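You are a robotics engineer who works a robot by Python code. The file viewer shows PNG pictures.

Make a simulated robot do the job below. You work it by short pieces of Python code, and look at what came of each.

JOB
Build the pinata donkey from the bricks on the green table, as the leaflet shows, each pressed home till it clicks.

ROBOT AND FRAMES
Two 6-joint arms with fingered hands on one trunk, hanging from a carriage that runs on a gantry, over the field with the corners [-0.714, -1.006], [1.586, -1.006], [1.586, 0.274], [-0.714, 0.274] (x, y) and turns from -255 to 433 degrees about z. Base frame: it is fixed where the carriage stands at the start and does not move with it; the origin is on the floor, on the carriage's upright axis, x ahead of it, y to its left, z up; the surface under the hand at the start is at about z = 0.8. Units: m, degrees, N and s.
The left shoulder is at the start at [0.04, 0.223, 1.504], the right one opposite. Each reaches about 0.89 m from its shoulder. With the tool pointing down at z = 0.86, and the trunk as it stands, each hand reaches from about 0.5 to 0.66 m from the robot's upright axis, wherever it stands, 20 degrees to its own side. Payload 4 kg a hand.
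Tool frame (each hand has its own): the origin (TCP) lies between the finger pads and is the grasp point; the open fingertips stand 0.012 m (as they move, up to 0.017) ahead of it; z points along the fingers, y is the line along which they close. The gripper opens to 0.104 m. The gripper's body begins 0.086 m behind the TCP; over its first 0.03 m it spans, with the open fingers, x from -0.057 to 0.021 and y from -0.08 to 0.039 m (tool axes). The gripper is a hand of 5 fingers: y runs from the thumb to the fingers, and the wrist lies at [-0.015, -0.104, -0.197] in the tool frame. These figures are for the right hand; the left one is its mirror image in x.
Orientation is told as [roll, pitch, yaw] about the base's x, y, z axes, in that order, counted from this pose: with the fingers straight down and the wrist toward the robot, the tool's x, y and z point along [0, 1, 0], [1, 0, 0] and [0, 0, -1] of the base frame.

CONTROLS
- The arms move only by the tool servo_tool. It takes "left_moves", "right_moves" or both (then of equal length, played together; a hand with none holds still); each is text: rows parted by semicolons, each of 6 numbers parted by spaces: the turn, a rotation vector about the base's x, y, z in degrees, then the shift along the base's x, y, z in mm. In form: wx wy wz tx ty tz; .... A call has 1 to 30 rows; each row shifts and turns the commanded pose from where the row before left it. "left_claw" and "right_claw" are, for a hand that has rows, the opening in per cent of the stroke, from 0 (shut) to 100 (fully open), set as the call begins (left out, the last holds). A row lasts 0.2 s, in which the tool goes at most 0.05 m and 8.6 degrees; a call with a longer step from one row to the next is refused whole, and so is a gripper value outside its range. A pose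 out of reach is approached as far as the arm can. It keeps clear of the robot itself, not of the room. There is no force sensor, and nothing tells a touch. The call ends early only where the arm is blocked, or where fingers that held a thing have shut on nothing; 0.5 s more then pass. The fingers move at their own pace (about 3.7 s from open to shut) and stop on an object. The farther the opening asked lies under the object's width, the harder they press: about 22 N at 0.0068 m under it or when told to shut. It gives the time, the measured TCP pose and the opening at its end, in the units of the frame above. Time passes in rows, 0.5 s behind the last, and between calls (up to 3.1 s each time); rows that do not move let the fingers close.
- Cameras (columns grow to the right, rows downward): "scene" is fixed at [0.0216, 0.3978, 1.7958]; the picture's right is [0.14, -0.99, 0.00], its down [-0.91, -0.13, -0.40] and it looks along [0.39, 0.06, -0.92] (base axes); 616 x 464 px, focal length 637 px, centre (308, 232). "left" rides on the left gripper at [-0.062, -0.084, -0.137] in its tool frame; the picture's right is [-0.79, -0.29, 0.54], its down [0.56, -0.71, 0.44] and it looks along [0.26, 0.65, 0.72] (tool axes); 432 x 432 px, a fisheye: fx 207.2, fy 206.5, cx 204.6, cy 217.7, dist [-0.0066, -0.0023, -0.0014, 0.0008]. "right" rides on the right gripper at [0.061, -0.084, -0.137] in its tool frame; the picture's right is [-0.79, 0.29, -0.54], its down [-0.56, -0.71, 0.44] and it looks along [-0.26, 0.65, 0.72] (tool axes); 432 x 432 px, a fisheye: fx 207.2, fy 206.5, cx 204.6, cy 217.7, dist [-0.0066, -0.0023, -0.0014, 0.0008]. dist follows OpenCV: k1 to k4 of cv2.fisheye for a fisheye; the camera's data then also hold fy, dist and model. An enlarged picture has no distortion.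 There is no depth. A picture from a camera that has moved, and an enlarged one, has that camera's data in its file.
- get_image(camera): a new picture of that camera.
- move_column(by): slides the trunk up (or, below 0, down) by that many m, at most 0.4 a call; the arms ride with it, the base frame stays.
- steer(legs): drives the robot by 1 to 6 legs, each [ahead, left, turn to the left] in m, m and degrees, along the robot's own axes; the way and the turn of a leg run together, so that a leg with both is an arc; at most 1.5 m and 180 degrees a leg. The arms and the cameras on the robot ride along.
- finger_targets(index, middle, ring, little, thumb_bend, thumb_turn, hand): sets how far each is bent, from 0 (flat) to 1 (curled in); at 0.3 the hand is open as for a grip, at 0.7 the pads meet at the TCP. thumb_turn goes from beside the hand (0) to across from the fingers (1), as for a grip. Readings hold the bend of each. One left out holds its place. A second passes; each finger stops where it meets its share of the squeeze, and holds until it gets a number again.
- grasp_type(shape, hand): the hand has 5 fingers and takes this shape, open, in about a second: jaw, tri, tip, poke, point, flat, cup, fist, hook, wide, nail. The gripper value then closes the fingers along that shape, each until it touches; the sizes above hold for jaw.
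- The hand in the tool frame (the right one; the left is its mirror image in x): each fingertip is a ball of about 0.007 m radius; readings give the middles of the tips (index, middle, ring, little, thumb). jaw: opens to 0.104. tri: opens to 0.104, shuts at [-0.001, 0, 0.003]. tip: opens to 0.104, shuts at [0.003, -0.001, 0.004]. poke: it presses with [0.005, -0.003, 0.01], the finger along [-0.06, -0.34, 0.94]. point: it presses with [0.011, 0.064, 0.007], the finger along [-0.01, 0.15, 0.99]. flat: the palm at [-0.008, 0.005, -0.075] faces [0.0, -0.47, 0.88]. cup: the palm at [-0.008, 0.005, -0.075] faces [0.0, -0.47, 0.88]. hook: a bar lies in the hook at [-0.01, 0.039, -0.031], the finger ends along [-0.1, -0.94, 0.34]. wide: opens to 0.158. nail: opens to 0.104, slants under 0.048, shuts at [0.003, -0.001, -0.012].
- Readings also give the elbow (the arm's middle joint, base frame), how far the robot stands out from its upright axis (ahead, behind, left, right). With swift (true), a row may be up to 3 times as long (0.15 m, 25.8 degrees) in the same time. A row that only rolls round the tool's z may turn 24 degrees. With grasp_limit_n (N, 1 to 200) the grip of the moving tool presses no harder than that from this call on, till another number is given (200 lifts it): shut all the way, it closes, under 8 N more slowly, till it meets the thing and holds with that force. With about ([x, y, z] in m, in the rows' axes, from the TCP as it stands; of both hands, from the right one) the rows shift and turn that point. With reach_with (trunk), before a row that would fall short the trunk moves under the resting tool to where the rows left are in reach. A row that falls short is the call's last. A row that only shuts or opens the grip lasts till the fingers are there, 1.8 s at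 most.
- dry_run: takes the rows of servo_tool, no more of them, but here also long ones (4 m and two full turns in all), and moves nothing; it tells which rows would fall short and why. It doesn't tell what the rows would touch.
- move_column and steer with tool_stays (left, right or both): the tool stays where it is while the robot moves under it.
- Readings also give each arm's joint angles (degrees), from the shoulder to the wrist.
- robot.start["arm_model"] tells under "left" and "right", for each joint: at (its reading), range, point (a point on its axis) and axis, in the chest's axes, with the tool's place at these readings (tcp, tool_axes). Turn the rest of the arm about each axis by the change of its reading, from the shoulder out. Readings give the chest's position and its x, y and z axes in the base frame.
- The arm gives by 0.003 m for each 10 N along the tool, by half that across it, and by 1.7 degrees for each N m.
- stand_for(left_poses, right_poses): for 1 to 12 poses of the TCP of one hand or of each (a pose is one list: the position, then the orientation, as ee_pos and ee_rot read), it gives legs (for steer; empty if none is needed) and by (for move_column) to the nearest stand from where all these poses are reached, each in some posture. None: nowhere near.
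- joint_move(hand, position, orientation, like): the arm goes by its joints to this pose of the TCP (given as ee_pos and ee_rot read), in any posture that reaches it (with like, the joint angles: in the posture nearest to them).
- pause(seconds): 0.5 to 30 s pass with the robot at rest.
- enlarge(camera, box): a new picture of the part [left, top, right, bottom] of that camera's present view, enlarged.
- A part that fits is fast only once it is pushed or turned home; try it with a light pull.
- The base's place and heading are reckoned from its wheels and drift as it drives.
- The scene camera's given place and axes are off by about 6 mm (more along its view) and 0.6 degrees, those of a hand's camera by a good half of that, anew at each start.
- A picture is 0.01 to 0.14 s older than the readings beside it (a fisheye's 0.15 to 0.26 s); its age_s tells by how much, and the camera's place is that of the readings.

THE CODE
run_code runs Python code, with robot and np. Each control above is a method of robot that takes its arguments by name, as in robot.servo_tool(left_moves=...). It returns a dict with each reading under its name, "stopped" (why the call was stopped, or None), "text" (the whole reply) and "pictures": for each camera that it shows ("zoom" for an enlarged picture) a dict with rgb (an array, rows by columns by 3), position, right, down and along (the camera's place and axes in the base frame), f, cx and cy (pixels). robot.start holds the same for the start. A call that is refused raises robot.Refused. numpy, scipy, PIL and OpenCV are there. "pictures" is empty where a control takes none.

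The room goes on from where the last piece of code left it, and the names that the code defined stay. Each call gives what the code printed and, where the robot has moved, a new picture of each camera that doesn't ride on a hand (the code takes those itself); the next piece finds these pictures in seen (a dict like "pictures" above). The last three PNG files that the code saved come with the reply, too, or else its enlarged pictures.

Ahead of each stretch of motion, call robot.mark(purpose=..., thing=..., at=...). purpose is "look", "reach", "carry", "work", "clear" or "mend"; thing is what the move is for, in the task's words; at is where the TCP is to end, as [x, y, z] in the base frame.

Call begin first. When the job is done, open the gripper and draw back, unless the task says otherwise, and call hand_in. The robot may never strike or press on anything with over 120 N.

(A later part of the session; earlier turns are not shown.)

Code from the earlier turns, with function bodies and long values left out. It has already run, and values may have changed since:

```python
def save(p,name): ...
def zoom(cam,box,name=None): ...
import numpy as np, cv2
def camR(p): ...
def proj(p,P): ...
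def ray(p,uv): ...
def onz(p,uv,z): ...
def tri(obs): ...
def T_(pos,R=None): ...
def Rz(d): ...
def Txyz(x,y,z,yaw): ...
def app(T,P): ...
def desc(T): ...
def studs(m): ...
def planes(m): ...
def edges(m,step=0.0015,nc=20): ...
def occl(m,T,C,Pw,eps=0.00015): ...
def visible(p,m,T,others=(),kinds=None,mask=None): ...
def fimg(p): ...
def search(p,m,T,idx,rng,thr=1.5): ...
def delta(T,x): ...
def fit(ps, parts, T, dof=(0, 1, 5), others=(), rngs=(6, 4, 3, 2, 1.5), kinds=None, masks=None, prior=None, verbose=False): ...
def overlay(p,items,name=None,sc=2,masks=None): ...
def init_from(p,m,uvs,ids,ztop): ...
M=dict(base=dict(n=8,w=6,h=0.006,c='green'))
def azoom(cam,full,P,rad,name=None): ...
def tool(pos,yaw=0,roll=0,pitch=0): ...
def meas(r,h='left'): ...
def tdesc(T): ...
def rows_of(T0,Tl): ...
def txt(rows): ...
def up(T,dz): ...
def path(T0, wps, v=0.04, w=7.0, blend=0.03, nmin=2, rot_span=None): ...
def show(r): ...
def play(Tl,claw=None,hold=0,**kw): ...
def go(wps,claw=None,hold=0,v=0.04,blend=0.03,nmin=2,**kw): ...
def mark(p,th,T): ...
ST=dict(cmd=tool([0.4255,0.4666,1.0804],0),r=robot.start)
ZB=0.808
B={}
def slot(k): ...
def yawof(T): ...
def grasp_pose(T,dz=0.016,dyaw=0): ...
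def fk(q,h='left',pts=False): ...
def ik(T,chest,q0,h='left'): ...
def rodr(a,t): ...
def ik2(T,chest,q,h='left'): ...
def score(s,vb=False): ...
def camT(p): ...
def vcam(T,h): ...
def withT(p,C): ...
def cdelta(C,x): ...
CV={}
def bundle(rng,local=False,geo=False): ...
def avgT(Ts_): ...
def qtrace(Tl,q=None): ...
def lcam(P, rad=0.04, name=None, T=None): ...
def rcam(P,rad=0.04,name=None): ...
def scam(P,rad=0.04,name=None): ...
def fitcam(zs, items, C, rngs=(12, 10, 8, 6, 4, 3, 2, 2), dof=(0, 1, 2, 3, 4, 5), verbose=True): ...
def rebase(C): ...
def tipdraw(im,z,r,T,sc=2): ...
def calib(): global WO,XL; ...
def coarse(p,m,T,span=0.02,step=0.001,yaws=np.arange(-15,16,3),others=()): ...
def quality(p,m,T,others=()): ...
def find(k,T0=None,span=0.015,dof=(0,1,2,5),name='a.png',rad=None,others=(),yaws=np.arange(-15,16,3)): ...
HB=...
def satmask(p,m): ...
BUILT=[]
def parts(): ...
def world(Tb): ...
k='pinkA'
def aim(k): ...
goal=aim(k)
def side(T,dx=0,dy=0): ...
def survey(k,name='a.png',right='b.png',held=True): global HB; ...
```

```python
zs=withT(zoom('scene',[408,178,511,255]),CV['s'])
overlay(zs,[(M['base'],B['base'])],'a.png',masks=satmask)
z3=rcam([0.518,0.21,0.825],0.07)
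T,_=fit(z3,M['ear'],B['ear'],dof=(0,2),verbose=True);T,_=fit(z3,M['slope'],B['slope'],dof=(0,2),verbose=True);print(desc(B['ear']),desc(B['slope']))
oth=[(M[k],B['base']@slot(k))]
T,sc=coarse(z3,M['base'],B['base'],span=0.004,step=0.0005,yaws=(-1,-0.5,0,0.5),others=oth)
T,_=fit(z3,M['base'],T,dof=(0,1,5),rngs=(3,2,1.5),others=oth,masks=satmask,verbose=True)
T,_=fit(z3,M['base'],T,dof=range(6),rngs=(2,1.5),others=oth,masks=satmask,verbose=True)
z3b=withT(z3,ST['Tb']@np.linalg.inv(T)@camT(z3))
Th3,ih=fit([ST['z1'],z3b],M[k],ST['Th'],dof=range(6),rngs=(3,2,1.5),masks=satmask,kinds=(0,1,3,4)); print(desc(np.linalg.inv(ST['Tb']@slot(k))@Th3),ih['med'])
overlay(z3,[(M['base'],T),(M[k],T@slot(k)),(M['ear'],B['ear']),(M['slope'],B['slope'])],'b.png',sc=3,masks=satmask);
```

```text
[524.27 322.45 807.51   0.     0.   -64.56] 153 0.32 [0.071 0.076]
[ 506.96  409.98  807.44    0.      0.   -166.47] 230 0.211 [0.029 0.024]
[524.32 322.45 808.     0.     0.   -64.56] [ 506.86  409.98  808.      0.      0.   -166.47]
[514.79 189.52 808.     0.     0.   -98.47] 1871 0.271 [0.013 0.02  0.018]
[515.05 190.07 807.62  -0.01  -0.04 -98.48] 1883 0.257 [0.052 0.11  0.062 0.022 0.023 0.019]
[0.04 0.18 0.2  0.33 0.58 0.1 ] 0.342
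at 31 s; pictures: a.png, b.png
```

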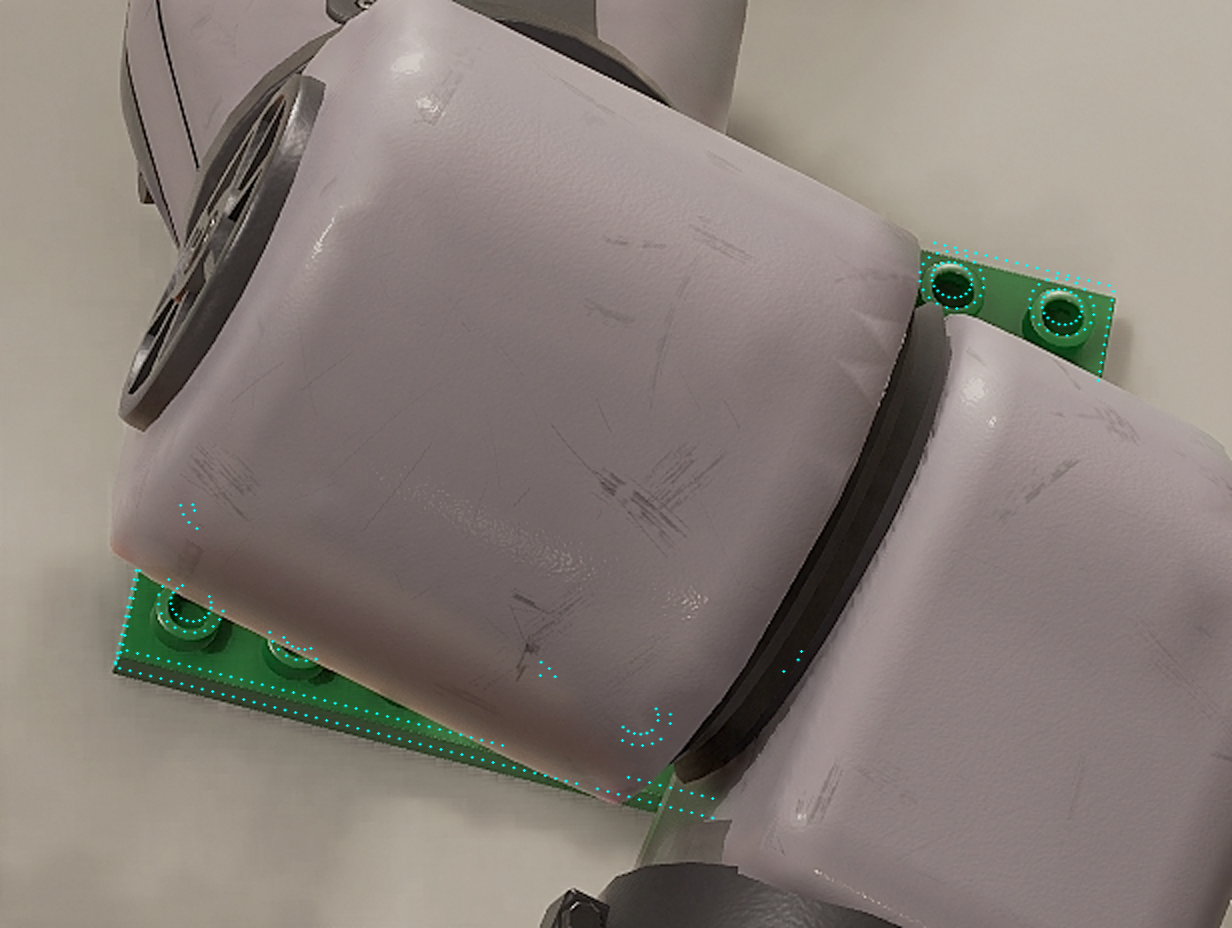

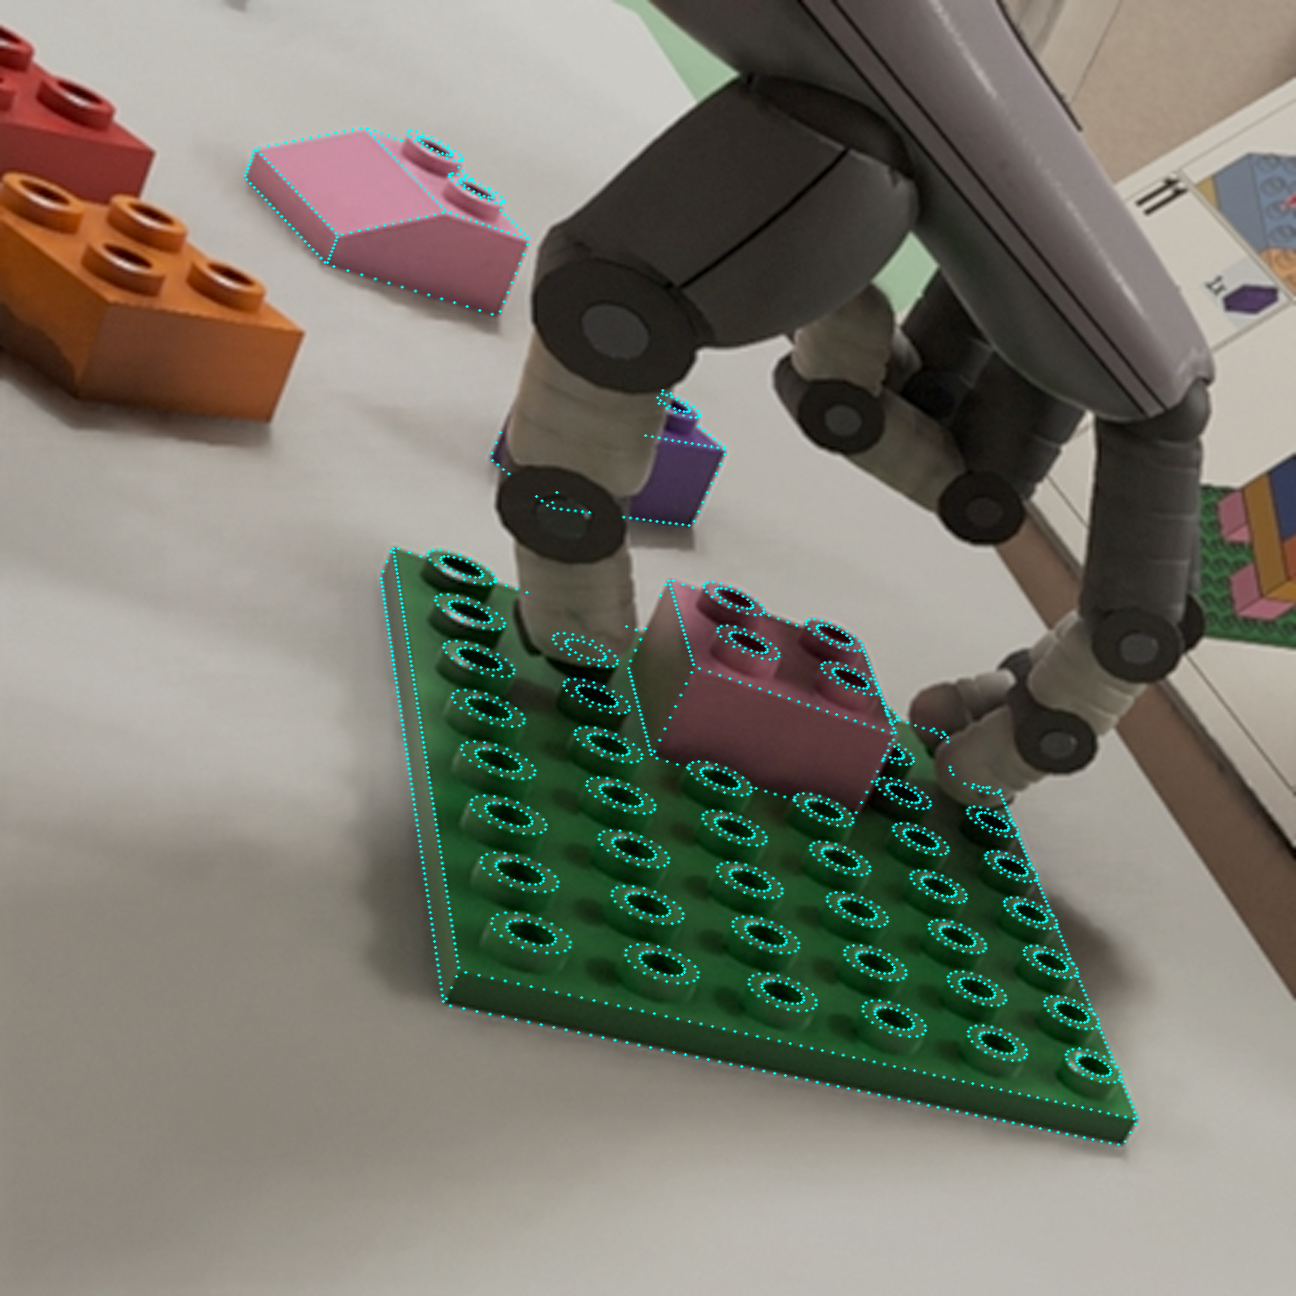

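```python
BUILT.append('pinkA'); B['base']=Txyz(0.5151,0.1899,ZB,-98.55)
NAME=dict(pinkA='first pink 2x2 brick (leg)',pinkB='second pink 2x2 brick (leg)',yellow='yellow 2x6 brick (belly)',blue='blue 2x4 brick (back)',orange='orange 2x2 brick (chest)',plate='purple 2x2 plate (saddle)',tail='orange 1x2 brick (tail)',red='red 2x2 brick (neck)',white='white 2x3 brick (head)',slope='pink slope brick (nose)',ear='purple 1x2 brick (ears)')
def gp(k,dz=0.018,xo=0.001,yo=-0.001): return grasp_pose(B[k],dz)@T_([-xo,-yo,0])
def approach(k,lift=0.04,claw=None,via=None,hover=0.028,**kw):
    g=gp(k,**kw); mark('reach',NAME[k],g)
    a=up(ST['cmd'],lift); wps=[a]+(via or [])+[up(g,hover)]
    Tl=path(ST['cmd'],wps,v=0.045,blend=0.015)
    d=robot.dry_run(left_moves=txt(rows_of(ST['cmd'],Tl+[g])))['text']; assert d.startswith('every row'),d
    play(Tl,claw=claw)
    T,qq=find(k); return T,qq
def grip(k,T,qq,**kw):
    global HB
    assert qq>0.55 and np.linalg.norm(T[:3,3]-B[k][:3,3])<0.004,'brick not where expected'
    B[k]=T; g=gp(k,**kw); mark('reach',NAME[k],g)
    go(g,v=0.012)
    T,qq=find(k,span=0.006)
    assert qq>0.5 and np.linalg.norm(T[:3,3]-B[k][:3,3])<0.002,'brick not between fingers'
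    play([],claw=0,hold=1)
    T,qq=find(k,T,span=0.005,dof=range(6),name='b.png')
    HB=np.linalg.inv(ST['cmd'])@T; print('in hand',desc(HB))
k='pinkB'
T,qq=approach(k)
grip(k,T,qq)
```

```text
t 33.0 stop None cmd [389.68 180.08 854.     0.     0.   -22.24] meas [386.7 176.  852.5   0.1  -0.2 -22.2] w 0.0461
   tips [[-8.2, 29.2, 4.3], [9.7, 30.0, 3.9], [-0.1, -31.7, 3.7]] bend [0.52, 0.53, 0.95, 0.96, 0.51, 1.0] chest z 1.3514
pinkB [ 389.44  181.57  808.68    0.      0.   -112.42] shift [0.3 0.2 0.7] q 0.88 med 0.29 sd [0.071 0.021 0.112 0.057]
t 34.1 stop None cmd [389.99 180.26 826.68   0.     0.   -22.42] meas [387.7 176.9 826.5  -0.1  -0.1 -22.7] w 0.0461
   tips [[-8.2, 29.2, 4.3], [9.7, 30.0, 3.9], [-0.1, -31.7, 3.7]] bend [0.52, 0.53, 0.95, 0.96, 0.51, 1.0] chest z 1.3514
pinkB [ 390.61  182.88  806.6     0.      0.   -112.04] shift [ 1.2  1.3 -2.1] q 0.78 med 0.234 sd [0.056 0.015 0.076 0.05 ]
Traceback (most recent call last):
  File "code40", line 23, in <module>
    grip(k,T,qq)
    ~~~~^^^^^^^^
  File "code40", line 17, in grip
    assert qq>0.5 and np.linalg.norm(T[:3,3]-B[k][:3,3])<0.002,'brick not between fingers'
           ^^^^^^^^^^^^^^^^^^^^^^^^^^^^^^^^^^^^^^^^^^^^^^^^^^^
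AssertionError: brick not between fingers
at 34 s; pictures: scene, a.png
```

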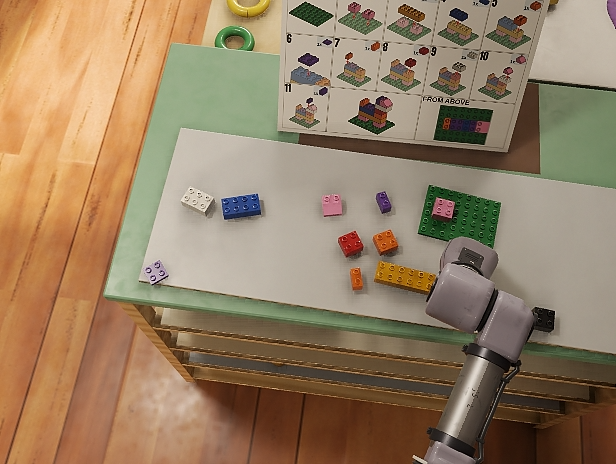

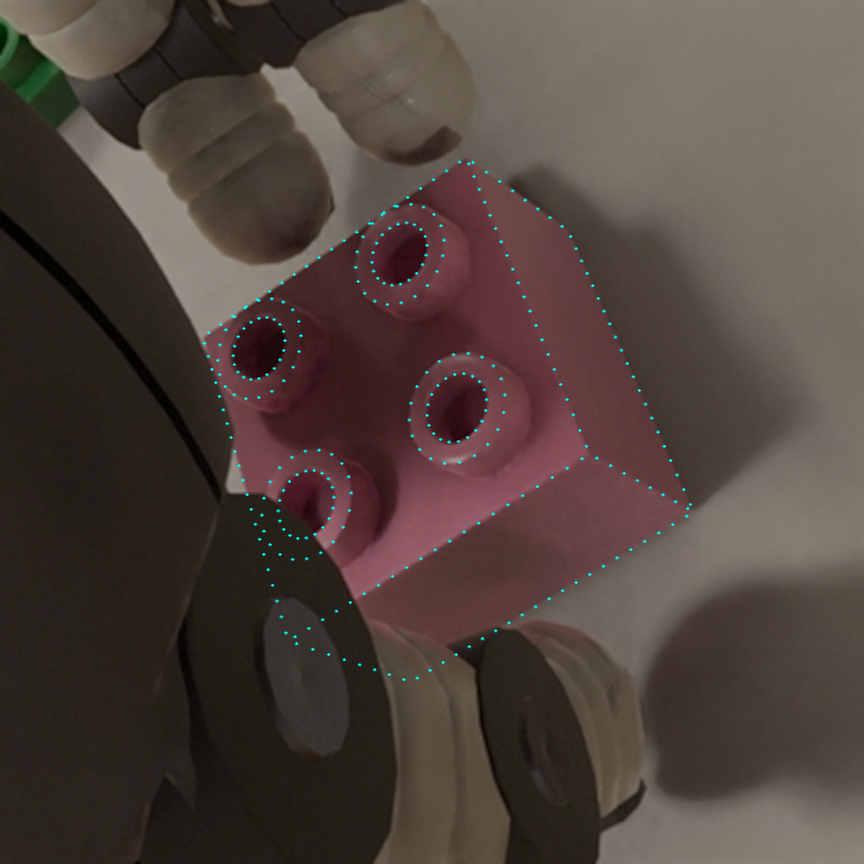

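```python
def close_on(k,T,**kw):
    global HB
    B[k]=T; g=gp(k,**kw); g[:3,:3]=ST['cmd'][:3,:3]
    if np.linalg.norm(g[:3,3]-ST['cmd'][:3,3])>0.0012: play([g],claw=0,hold=6)
    else: play([],claw=0,hold=1)
    T,qq=find(k,T,span=0.005,dof=range(6),name='c.png')
    HB=np.linalg.inv(ST['cmd'])@T; print('in hand',desc(HB)); return qq
def grip(k,T,qq,**kw):
    assert qq>0.55 and np.linalg.norm(T[:3,3]-B[k][:3,3])<0.005,'brick not where expected'
    d=T[:3,3]-ST['z']['position']; T=T.copy(); T[:3,3]+=d/d[2]*0.6*(ZB-0.0003-T[2,3])
    B[k]=T; g=gp(k,**kw); mark('reach',NAME[k],g)
    go(g,v=0.012)
    T,qq=find(k,span=0.006)
    assert qq>0.45 and np.linalg.norm(T[:3,3]-B[k][:3,3])<0.003,'brick not between fingers'
    return close_on(k,T,**kw)
def carry(k,lift=0.045,over=0.035,hover=0.010):
    goal=B['base']@slot(k)@np.linalg.inv(HB); mark('carry',NAME[k],goal)
    Tl=path(ST['cmd'],[up(ST['cmd'],lift),up(goal,over),up(goal,hover)],v=0.045,blend=0.02)
    d=robot.dry_run(left_moves=txt(rows_of(ST['cmd'],Tl+[up(goal,-0.012)])))['text']; assert d.startswith('every row'),d
    play(Tl); return survey(k)
d=T[:3,3]-ST['z']['position']; T[:3,3]+=d/d[2]*0.0004
qq=close_on(k,T)
# seat of the first leg, seen by the scene and right cameras while the hand is away
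zs=scam(B['base'][:3,3]+[0,0,0.01],0.06); z3=rcam(B['base'][:3,3]+[0,0.01,0.015],0.06)
oth=[(M['pinkA'],B['base']@slot('pinkA'))]; zz=[]
for z in(zs,z3):
    Tb,_=fit(z,M['base'],B['base'],dof=(0,1,5),rngs=(4,3,2),others=oth,masks=satmask,verbose=True)
    Tb,_=fit(z,M['base'],Tb,dof=range(6),rngs=(2,2,1.5),others=oth,masks=satmask,verbose=True); zz.append(withT(z,B['base']@np.linalg.inv(Tb)@camT(z)))
Th,ih=fit(zz,M['pinkA'],oth[0][1],dof=range(6),rngs=(3,2,1.5),masks=satmask); print('leg 1',desc(np.linalg.inv(oth[0][1])@Th),ih['sd'])
assert qq>0.5 and ST['r']['left_gripper_width']>0.02
E=carry(k)
```

```text
t 35.8 stop None cmd [389.99 180.26 826.68   0.     0.   -22.42] meas [387.6 176.9 826.7  -0.1  -0.1 -22.7] w 0.0237
   tips [[-6.7, 17.0, 3.3], [10.7, 18.6, 2.5], [1.3, -23.0, 3.1]] bend [0.62, 0.62, 0.99, 0.99, 0.57, 1.0] chest z 1.3514
pinkB [ 388.56  185.2   808.21   -0.36    1.01 -114.67] shift [-0.6  3.7 -0.9] q 0.7 med 0.194 sd [0.055 0.015 0.071 0.05  0.053 0.046]
in hand [   4.02   -3.2    18.47  179.64   -1.01 -177.75]
[515.05 189.81 808.     0.     0.   -98.47] 1999 0.227 [0.005 0.005 0.006]
[514.88 189.87 808.34   0.01  -0.05 -98.49] 1997 0.213 [0.059 0.026 0.114 0.021 0.018 0.009]
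[514.77 189.76 808.     0.     0.   -98.46] 2017 0.31 [0.014 0.021 0.019]
[515.28 190.82 807.36  -0.02   0.   -98.44] 2019 0.282 [0.057 0.116 0.066 0.021 0.024 0.02 ]
leg 1 [-0.02  0.21  0.13  0.42  0.62  0.27] [0.026 0.02  0.028 0.057 0.065 0.047]
t 37.7 stop None cmd [513.02 154.25 842.75  -1.02  -0.32  -6.3 ] meas [510.  152.5 842.6  -1.   -0.1  -6.5] w 0.0237
   tips [[-7.0, 17.7, 3.8], [10.7, 18.6, 2.5], [0.5, -22.6, 2.3]] bend [0.62, 0.62, 1.0, 1.0, 0.57, 1.0] chest z 1.3514
L base [515.97 190.08 806.74   0.27  -0.19 -98.37] 0.242 | hand [   3.4    -3.29   18.24  179.38   -1.17 -179.13] 0.252 223 
L error in slot frame [ 0.98 -0.92 11.4  -0.54  0.34  1.2 ]
R base [515.05 189.86 808.01   0.01  -0.03 -98.49] 0.285 
L+R error [ 1.13 -1.18 11.87 -0.59  0.54  1.34] 0.309
at 38 s; pictures: scene, c.png, a.png, b.png
```

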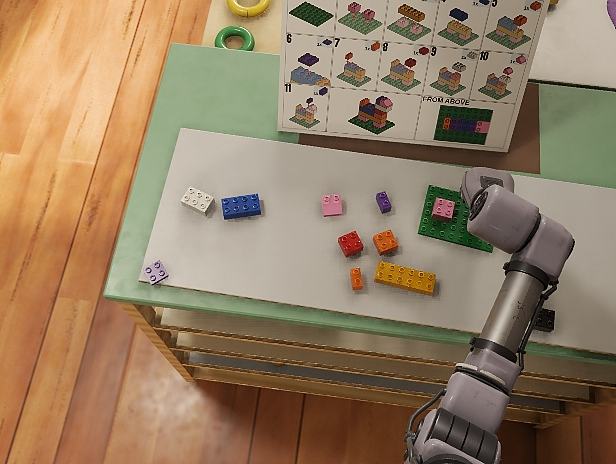

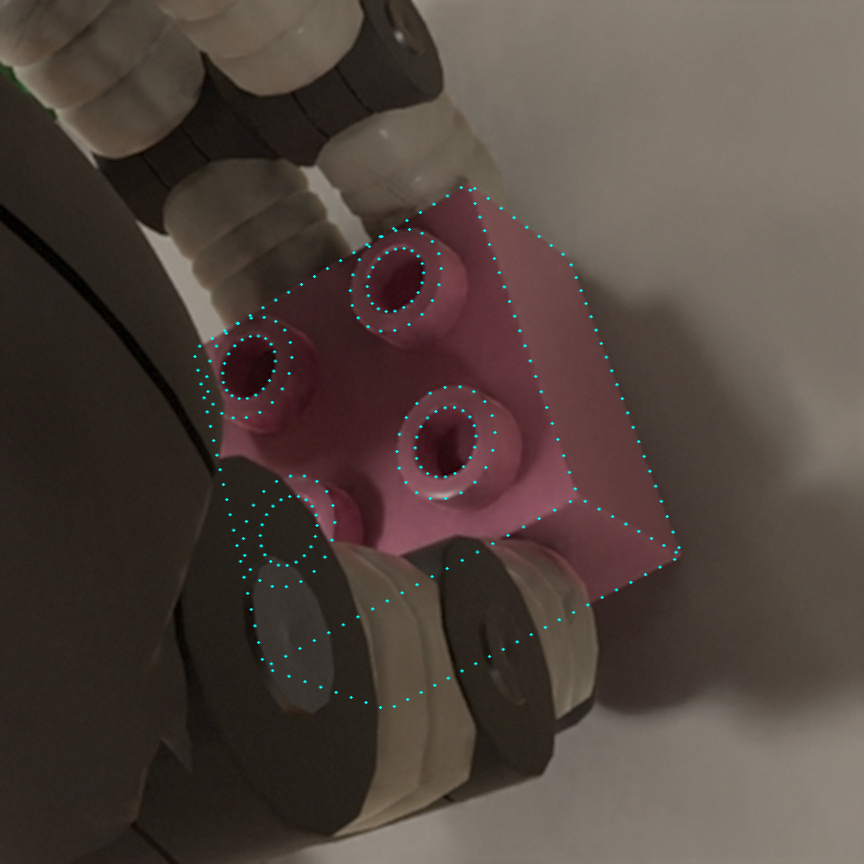

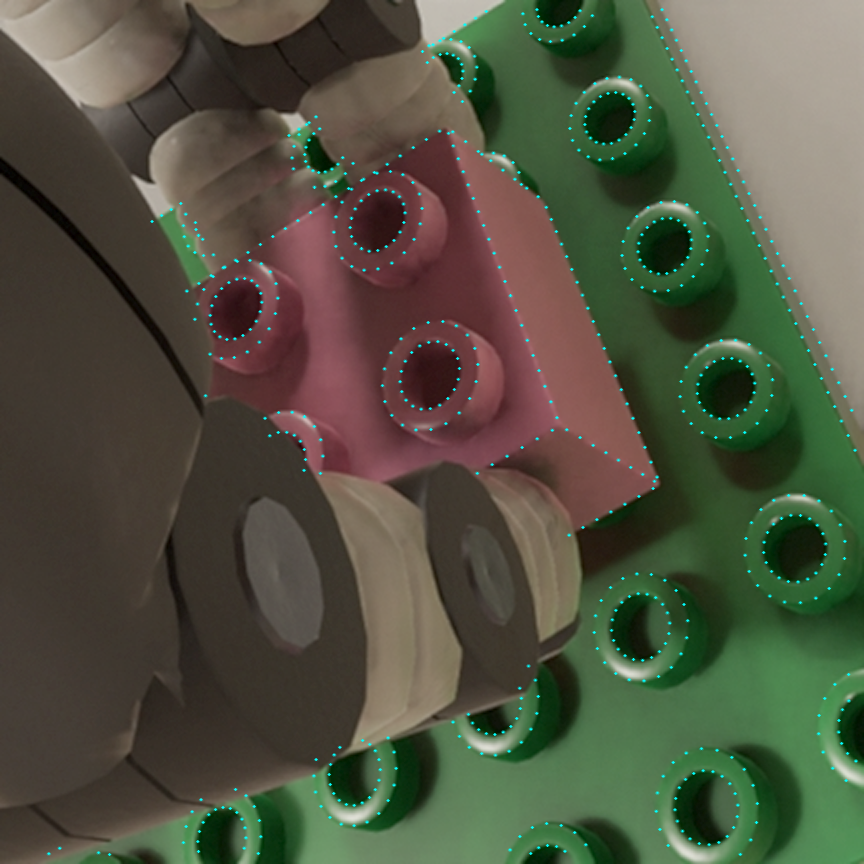

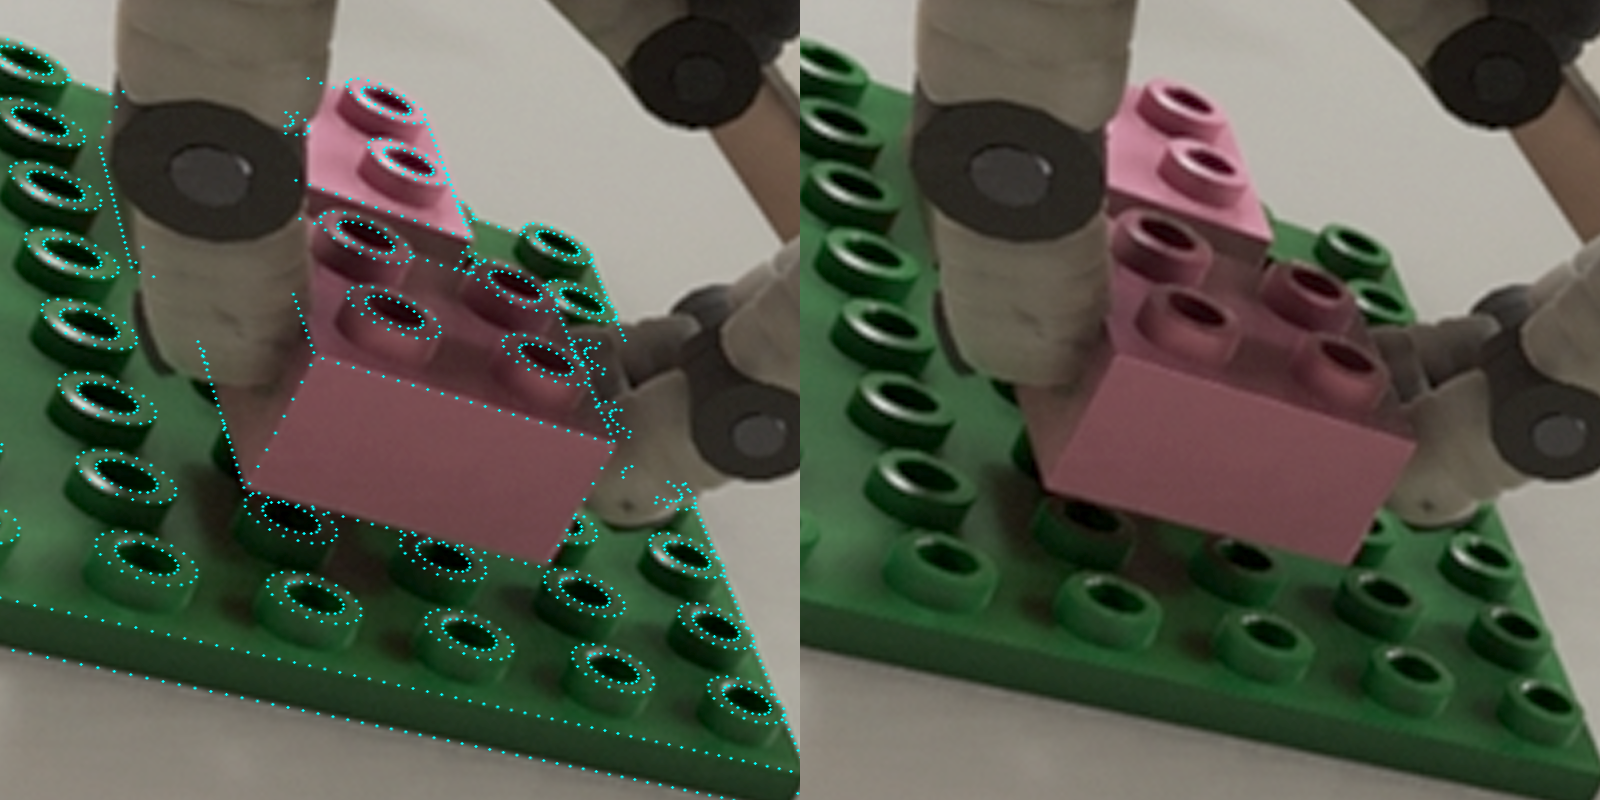

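```python
def press(k,depth=0.007,lean=-0.0008,use='Th3'):
    global HB,goal
    HB=np.linalg.inv(ST['cmd'])@ST[use]; goal=aim(k)
    mark('work','press home: '+NAME[k],goal)
    ds=[0.0075,0.0055,0.0035]+list(np.arange(0.001,-depth,-0.0025))+[-depth]
    play([side(up(goal,d),lean*max(0,-d+0.001)/(depth+0.001)) for d in ds])
    return survey(k)
B['base']=Txyz(0.51505,0.18982,ZB,-98.47)
E=press(k,0.0075,-0.001)
```

```text
t 39.5 stop None cmd [514.31 156.26 823.44  -1.57  -0.91  -7.64] meas [513.2 152.3 831.   -1.9  -0.7  -7.5] w 0.0249
   tips [[-6.9, 15.8, 3.9], [10.8, 15.7, 2.6], [0.4, -23.4, 2.8]] bend [0.64, 0.64, 1.0, 1.0, 0.57, 1.0] chest z 1.3516
L base [514.57 191.64 800.35  -0.16   0.15 -98.69] 0.257 | hand [   3.67   -5.04   16.97  179.14   -2.06 -179.22] 0.316 216 
L error in slot frame [-0.12  0.24 -0.16  0.23  0.35  0.28]
R base [514.44 189.19 807.97  -0.02  -0.06 -98.6 ] 0.281 
L+R error [0.03 0.07 0.2  0.24 0.37 0.28] 0.337
at 40 s; pictures: scene, a.png, b.png
```

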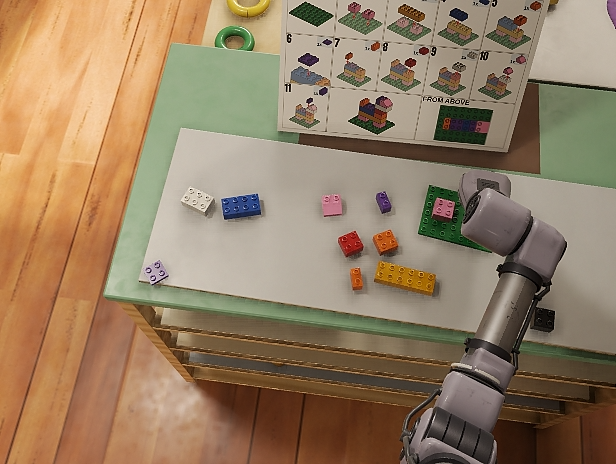

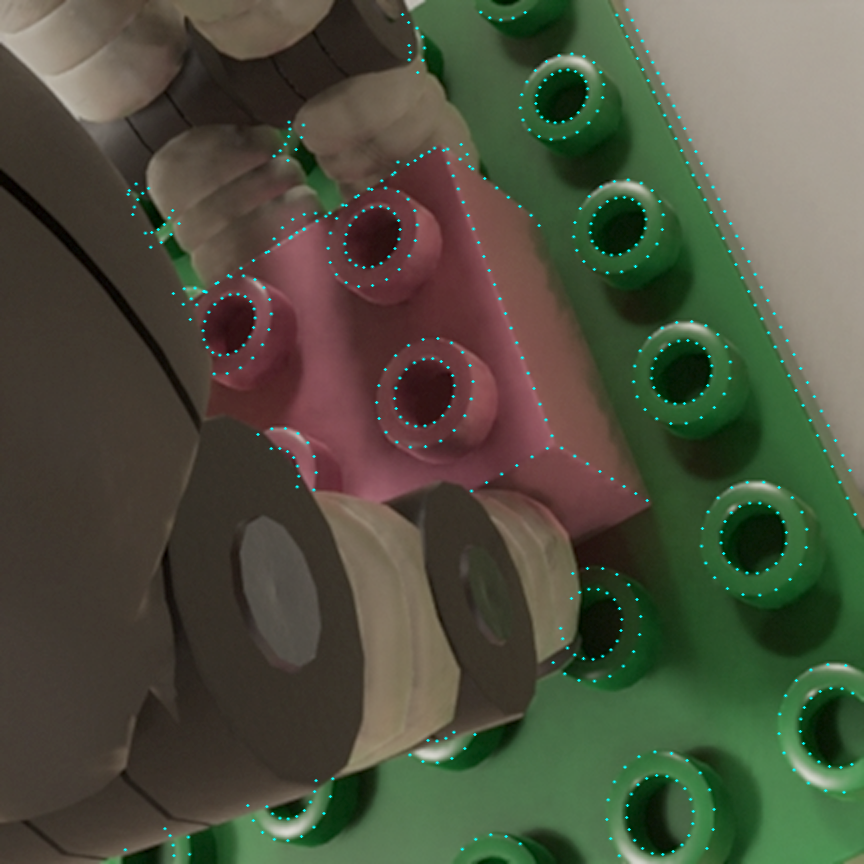

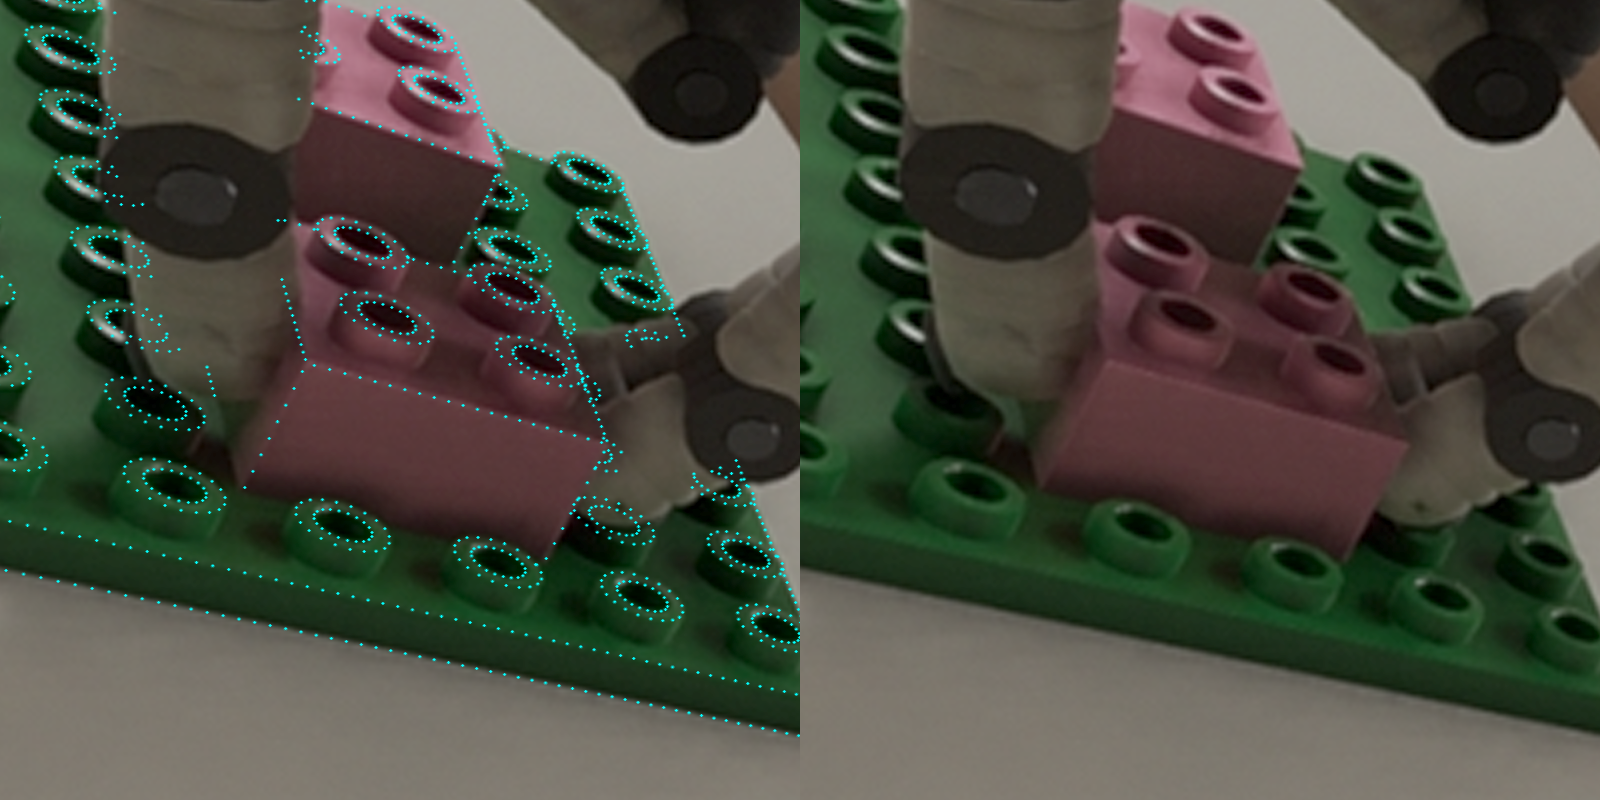

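```python
def pull(k,d=0.0015):
    mark('work','light pull: '+NAME[k],up(goal,d))
    mid=goal.copy(); mid[:3,3]=(goal[:3,3]+ST['cmd'][:3,3])/2
    play([mid,up(goal,d)]); return survey(k)
def release(k,claw=42):
    # set the plate back on the board, then open
    dz=B['base'][2,3]-0.0006-ST['Tb'][2,3]; T=up(ST['cmd'],float(np.clip(dz,-0.003,0)))
    mark('clear',NAME[k],T)
    play([T],claw=claw,hold=3)
    if k not in BUILT: E=survey(k,held=False); BUILT.append(k)
    Tb=ST['Tb2']; B['base']=Txyz(Tb[0,3],Tb[1,3],ZB,yawof(Tb))
E=pull(k)
assert abs(E[2,3])<0.0008
release(k)
```

```text
t 40.4 stop None cmd [514.16 155.27 832.44  -1.57  -0.91  -7.64] meas [511.9 153.4 832.7  -1.8  -0.7  -7.5] w 0.0229
   tips [[-6.7, 16.7, 4.0], [9.7, 17.2, 3.1], [0.2, -23.3, 2.3]] bend [0.62, 0.63, 1.0, 1.0, 0.57, 1.0] chest z 1.3512
L base [515.55 190.59 808.13   0.06   0.07 -98.99] 0.255 | hand [   3.85   -4.08   18.3   179.32   -1.77 -178.9 ] 0.29 222 
L error in slot frame [-0.16  0.28 -0.31  0.2   0.15  0.24]
R base [514.02 189.33 807.85  -0.01  -0.04 -98.77] 0.277 
L+R error [-0.01  0.03  0.14  0.15  0.24  0.23] 0.301
t 42.3 stop None cmd [514.16 155.27 831.72  -1.57  -0.91  -7.64] meas [511.9 153.7 831.8  -1.8  -0.8  -7.5] w 0.0445
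   tips [[-8.5, 28.2, 4.1], [9.8, 28.9, 4.2], [-0.2, -30.0, 3.1]] bend [0.53, 0.54, 0.95, 0.96, 0.51, 1.0] chest z 1.3514
L base [515.48 190.6  808.17  -0.09   0.03 -99.16] 0.252 | hand [   3.85   -4.08   18.3   179.32   -1.77 -178.9 ] 0.281 238 
L error in slot frame [-0.04  0.15 -0.01  0.37  0.14  0.18]
R base [513.89 189.16 807.92  -0.01  -0.06 -98.98] 0.275 
L+R error [0.02 0.07 0.14 0.33 0.14 0.12] 0.299
at 42 s; pictures: scene, a.png, b.png
```

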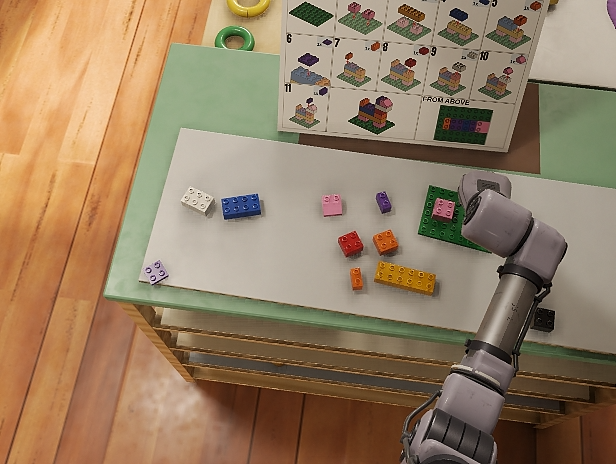

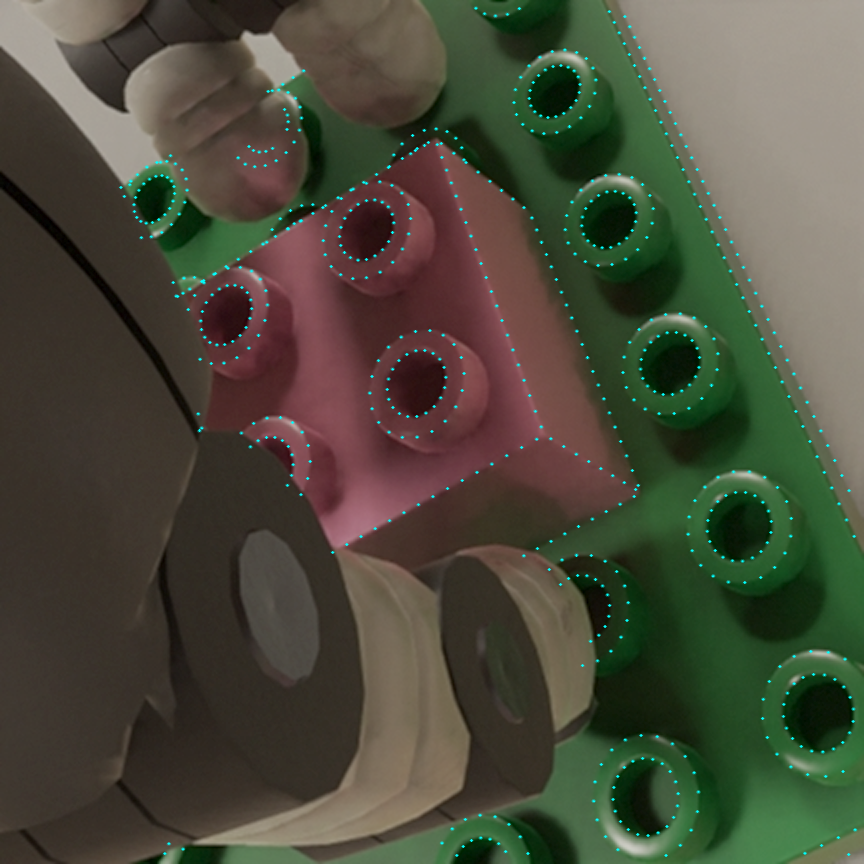

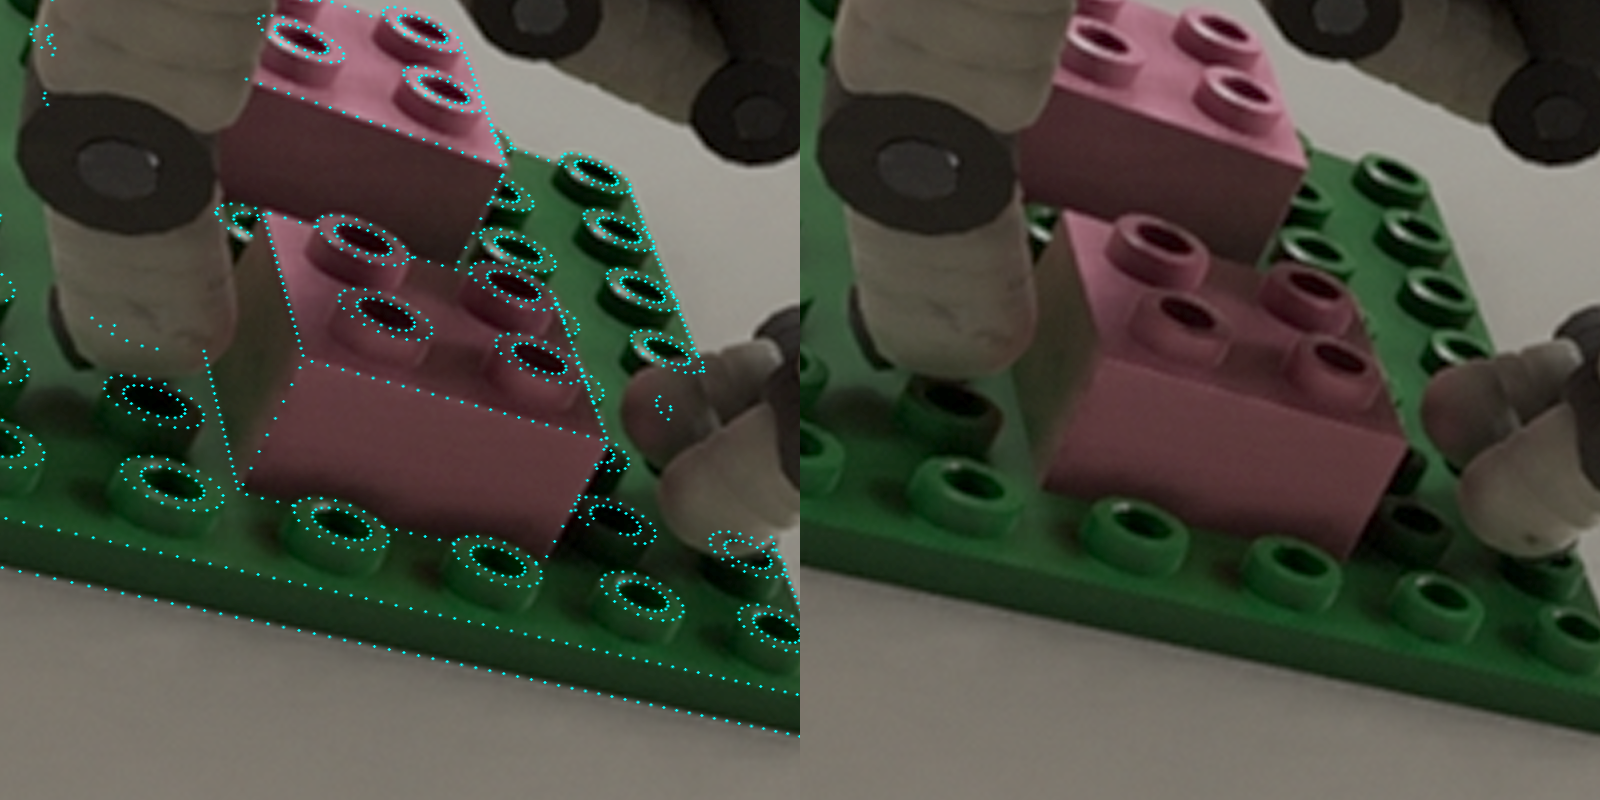

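```python
k='yellow'
T,qq=approach(k,xo=0.0005,dz=0.0165)
qq=grip(k,T,qq,xo=0.0005,dz=0.0165)
```

```text
t 44.4 stop None cmd [391.83 276.7  852.5    0.     0.    -7.4 ] meas [387.4 271.8 851.3  -0.2   0.1  -7.4] w 0.0445
   tips [[-8.5, 28.2, 4.1], [9.8, 28.9, 4.2], [-0.2, -30.0, 3.1]] bend [0.53, 0.54, 0.95, 0.96, 0.51, 1.0] chest z 1.3514
yellow [393.74 279.9  808.78   0.     0.   -97.38] shift [2.8 2.6 0.8] q 0.71 med 0.21 sd [0.03  0.013 0.051 0.021]
t 45.5 stop None cmd [395.01 279.47 824.63   0.     0.    -7.38] meas [393.1 276.1 822.7  -0.2   0.1  -7.4] w 0.0445
   tips [[-8.5, 28.2, 4.1], [9.8, 28.9, 4.2], [-0.2, -30.0, 3.1]] bend [0.53, 0.54, 0.95, 0.96, 0.51, 1.0] chest z 1.3514
yellow [393.   280.12 807.83   0.     0.   -97.36] shift [-1.1  0.  -0.3] q 0.62 med 0.225 sd [0.035 0.014 0.052 0.026]
t 47.2 stop None cmd [395.01 279.47 824.63   0.     0.    -7.38] meas [393.  275.8 822.8  -0.2   0.1  -7.4] w 0.0245
   tips [[-7.3, 19.5, 4.0], [10.4, 18.9, 3.9], [0.0, -22.1, 3.4]] bend [0.61, 0.61, 0.99, 1.0, 0.58, 1.0] chest z 1.3514
yellow [392.61 279.32 809.61  -0.27   0.07 -96.52] shift [-0.4 -0.8  1.8] q 0.59 med 0.221 sd [0.039 0.021 0.054 0.049 0.056 0.036]
in hand [ -0.45  -2.37  15.02 179.73  -0.07 179.13]
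at 47 s; pictures: scene, a.png, c.png
```

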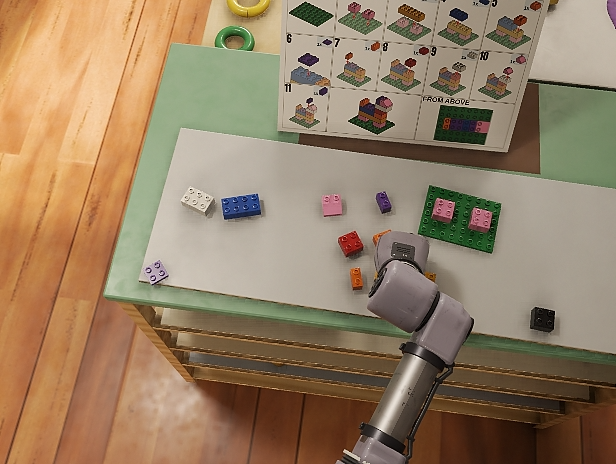

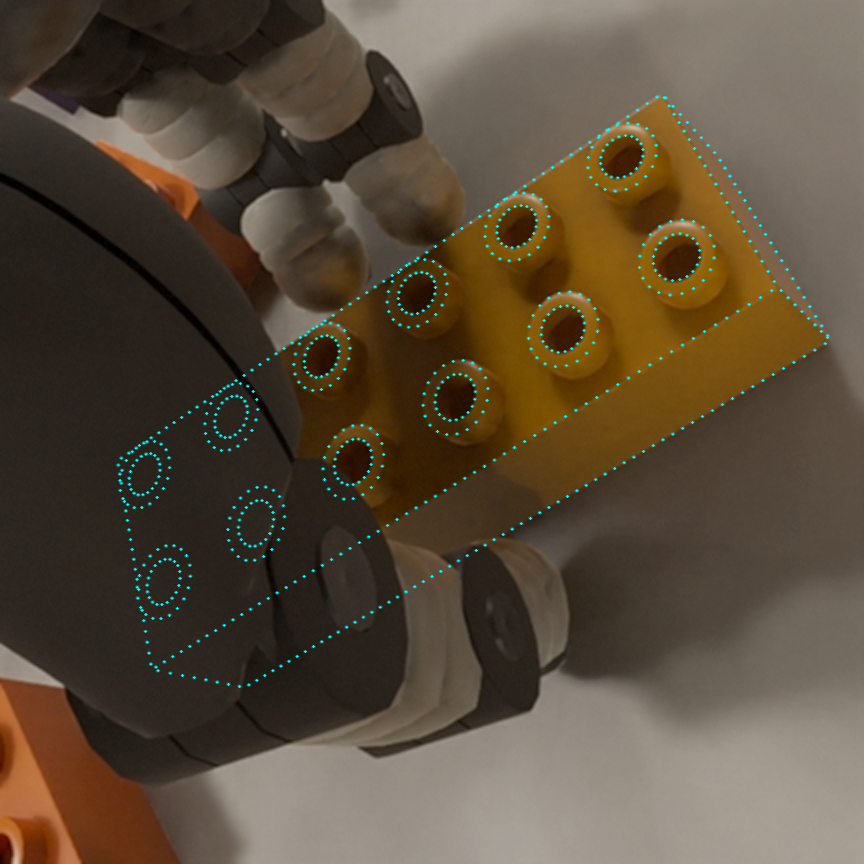

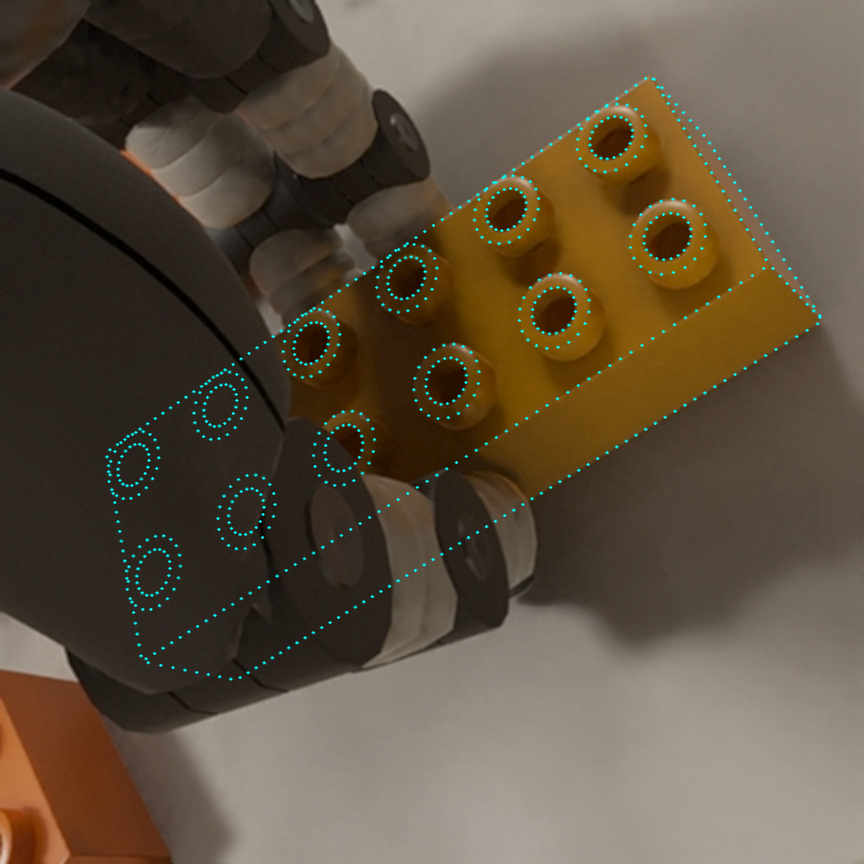

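```python
ST['cmd'][:3,3]+=[-0.0015,-0.002,0]
E=carry(k,lift=0.055,over=0.03)
```

```text
t 49.3 stop None cmd [516.23 189.23 858.43  -0.06  -0.27  -9.84] meas [513.4 186.9 856.2  -0.2  -0.2  -9.7] w 0.0239
   tips [[-7.3, 19.5, 4.0], [10.4, 18.9, 3.9], [0.0, -22.1, 3.4]] bend [0.61, 0.61, 1.0, 1.0, 0.58, 1.0] chest z 1.3514
L base [512.99 190.59 808.95  -0.04  -0.18 -99.22] 0.233 | hand [ -0.4   -2.39  15.16 179.55  -0.33 179.34] 0.244 471 
L error in slot frame [ 1.33  1.06  8.91 -0.13  0.43  0.03]
R base [513.93 189.52 807.9   -0.01  -0.05 -98.96] 0.262 
L+R error [1.44 0.96 9.27 0.01 0.46 0.08] 0.328
at 49 s; pictures: scene, a.png, b.png
```

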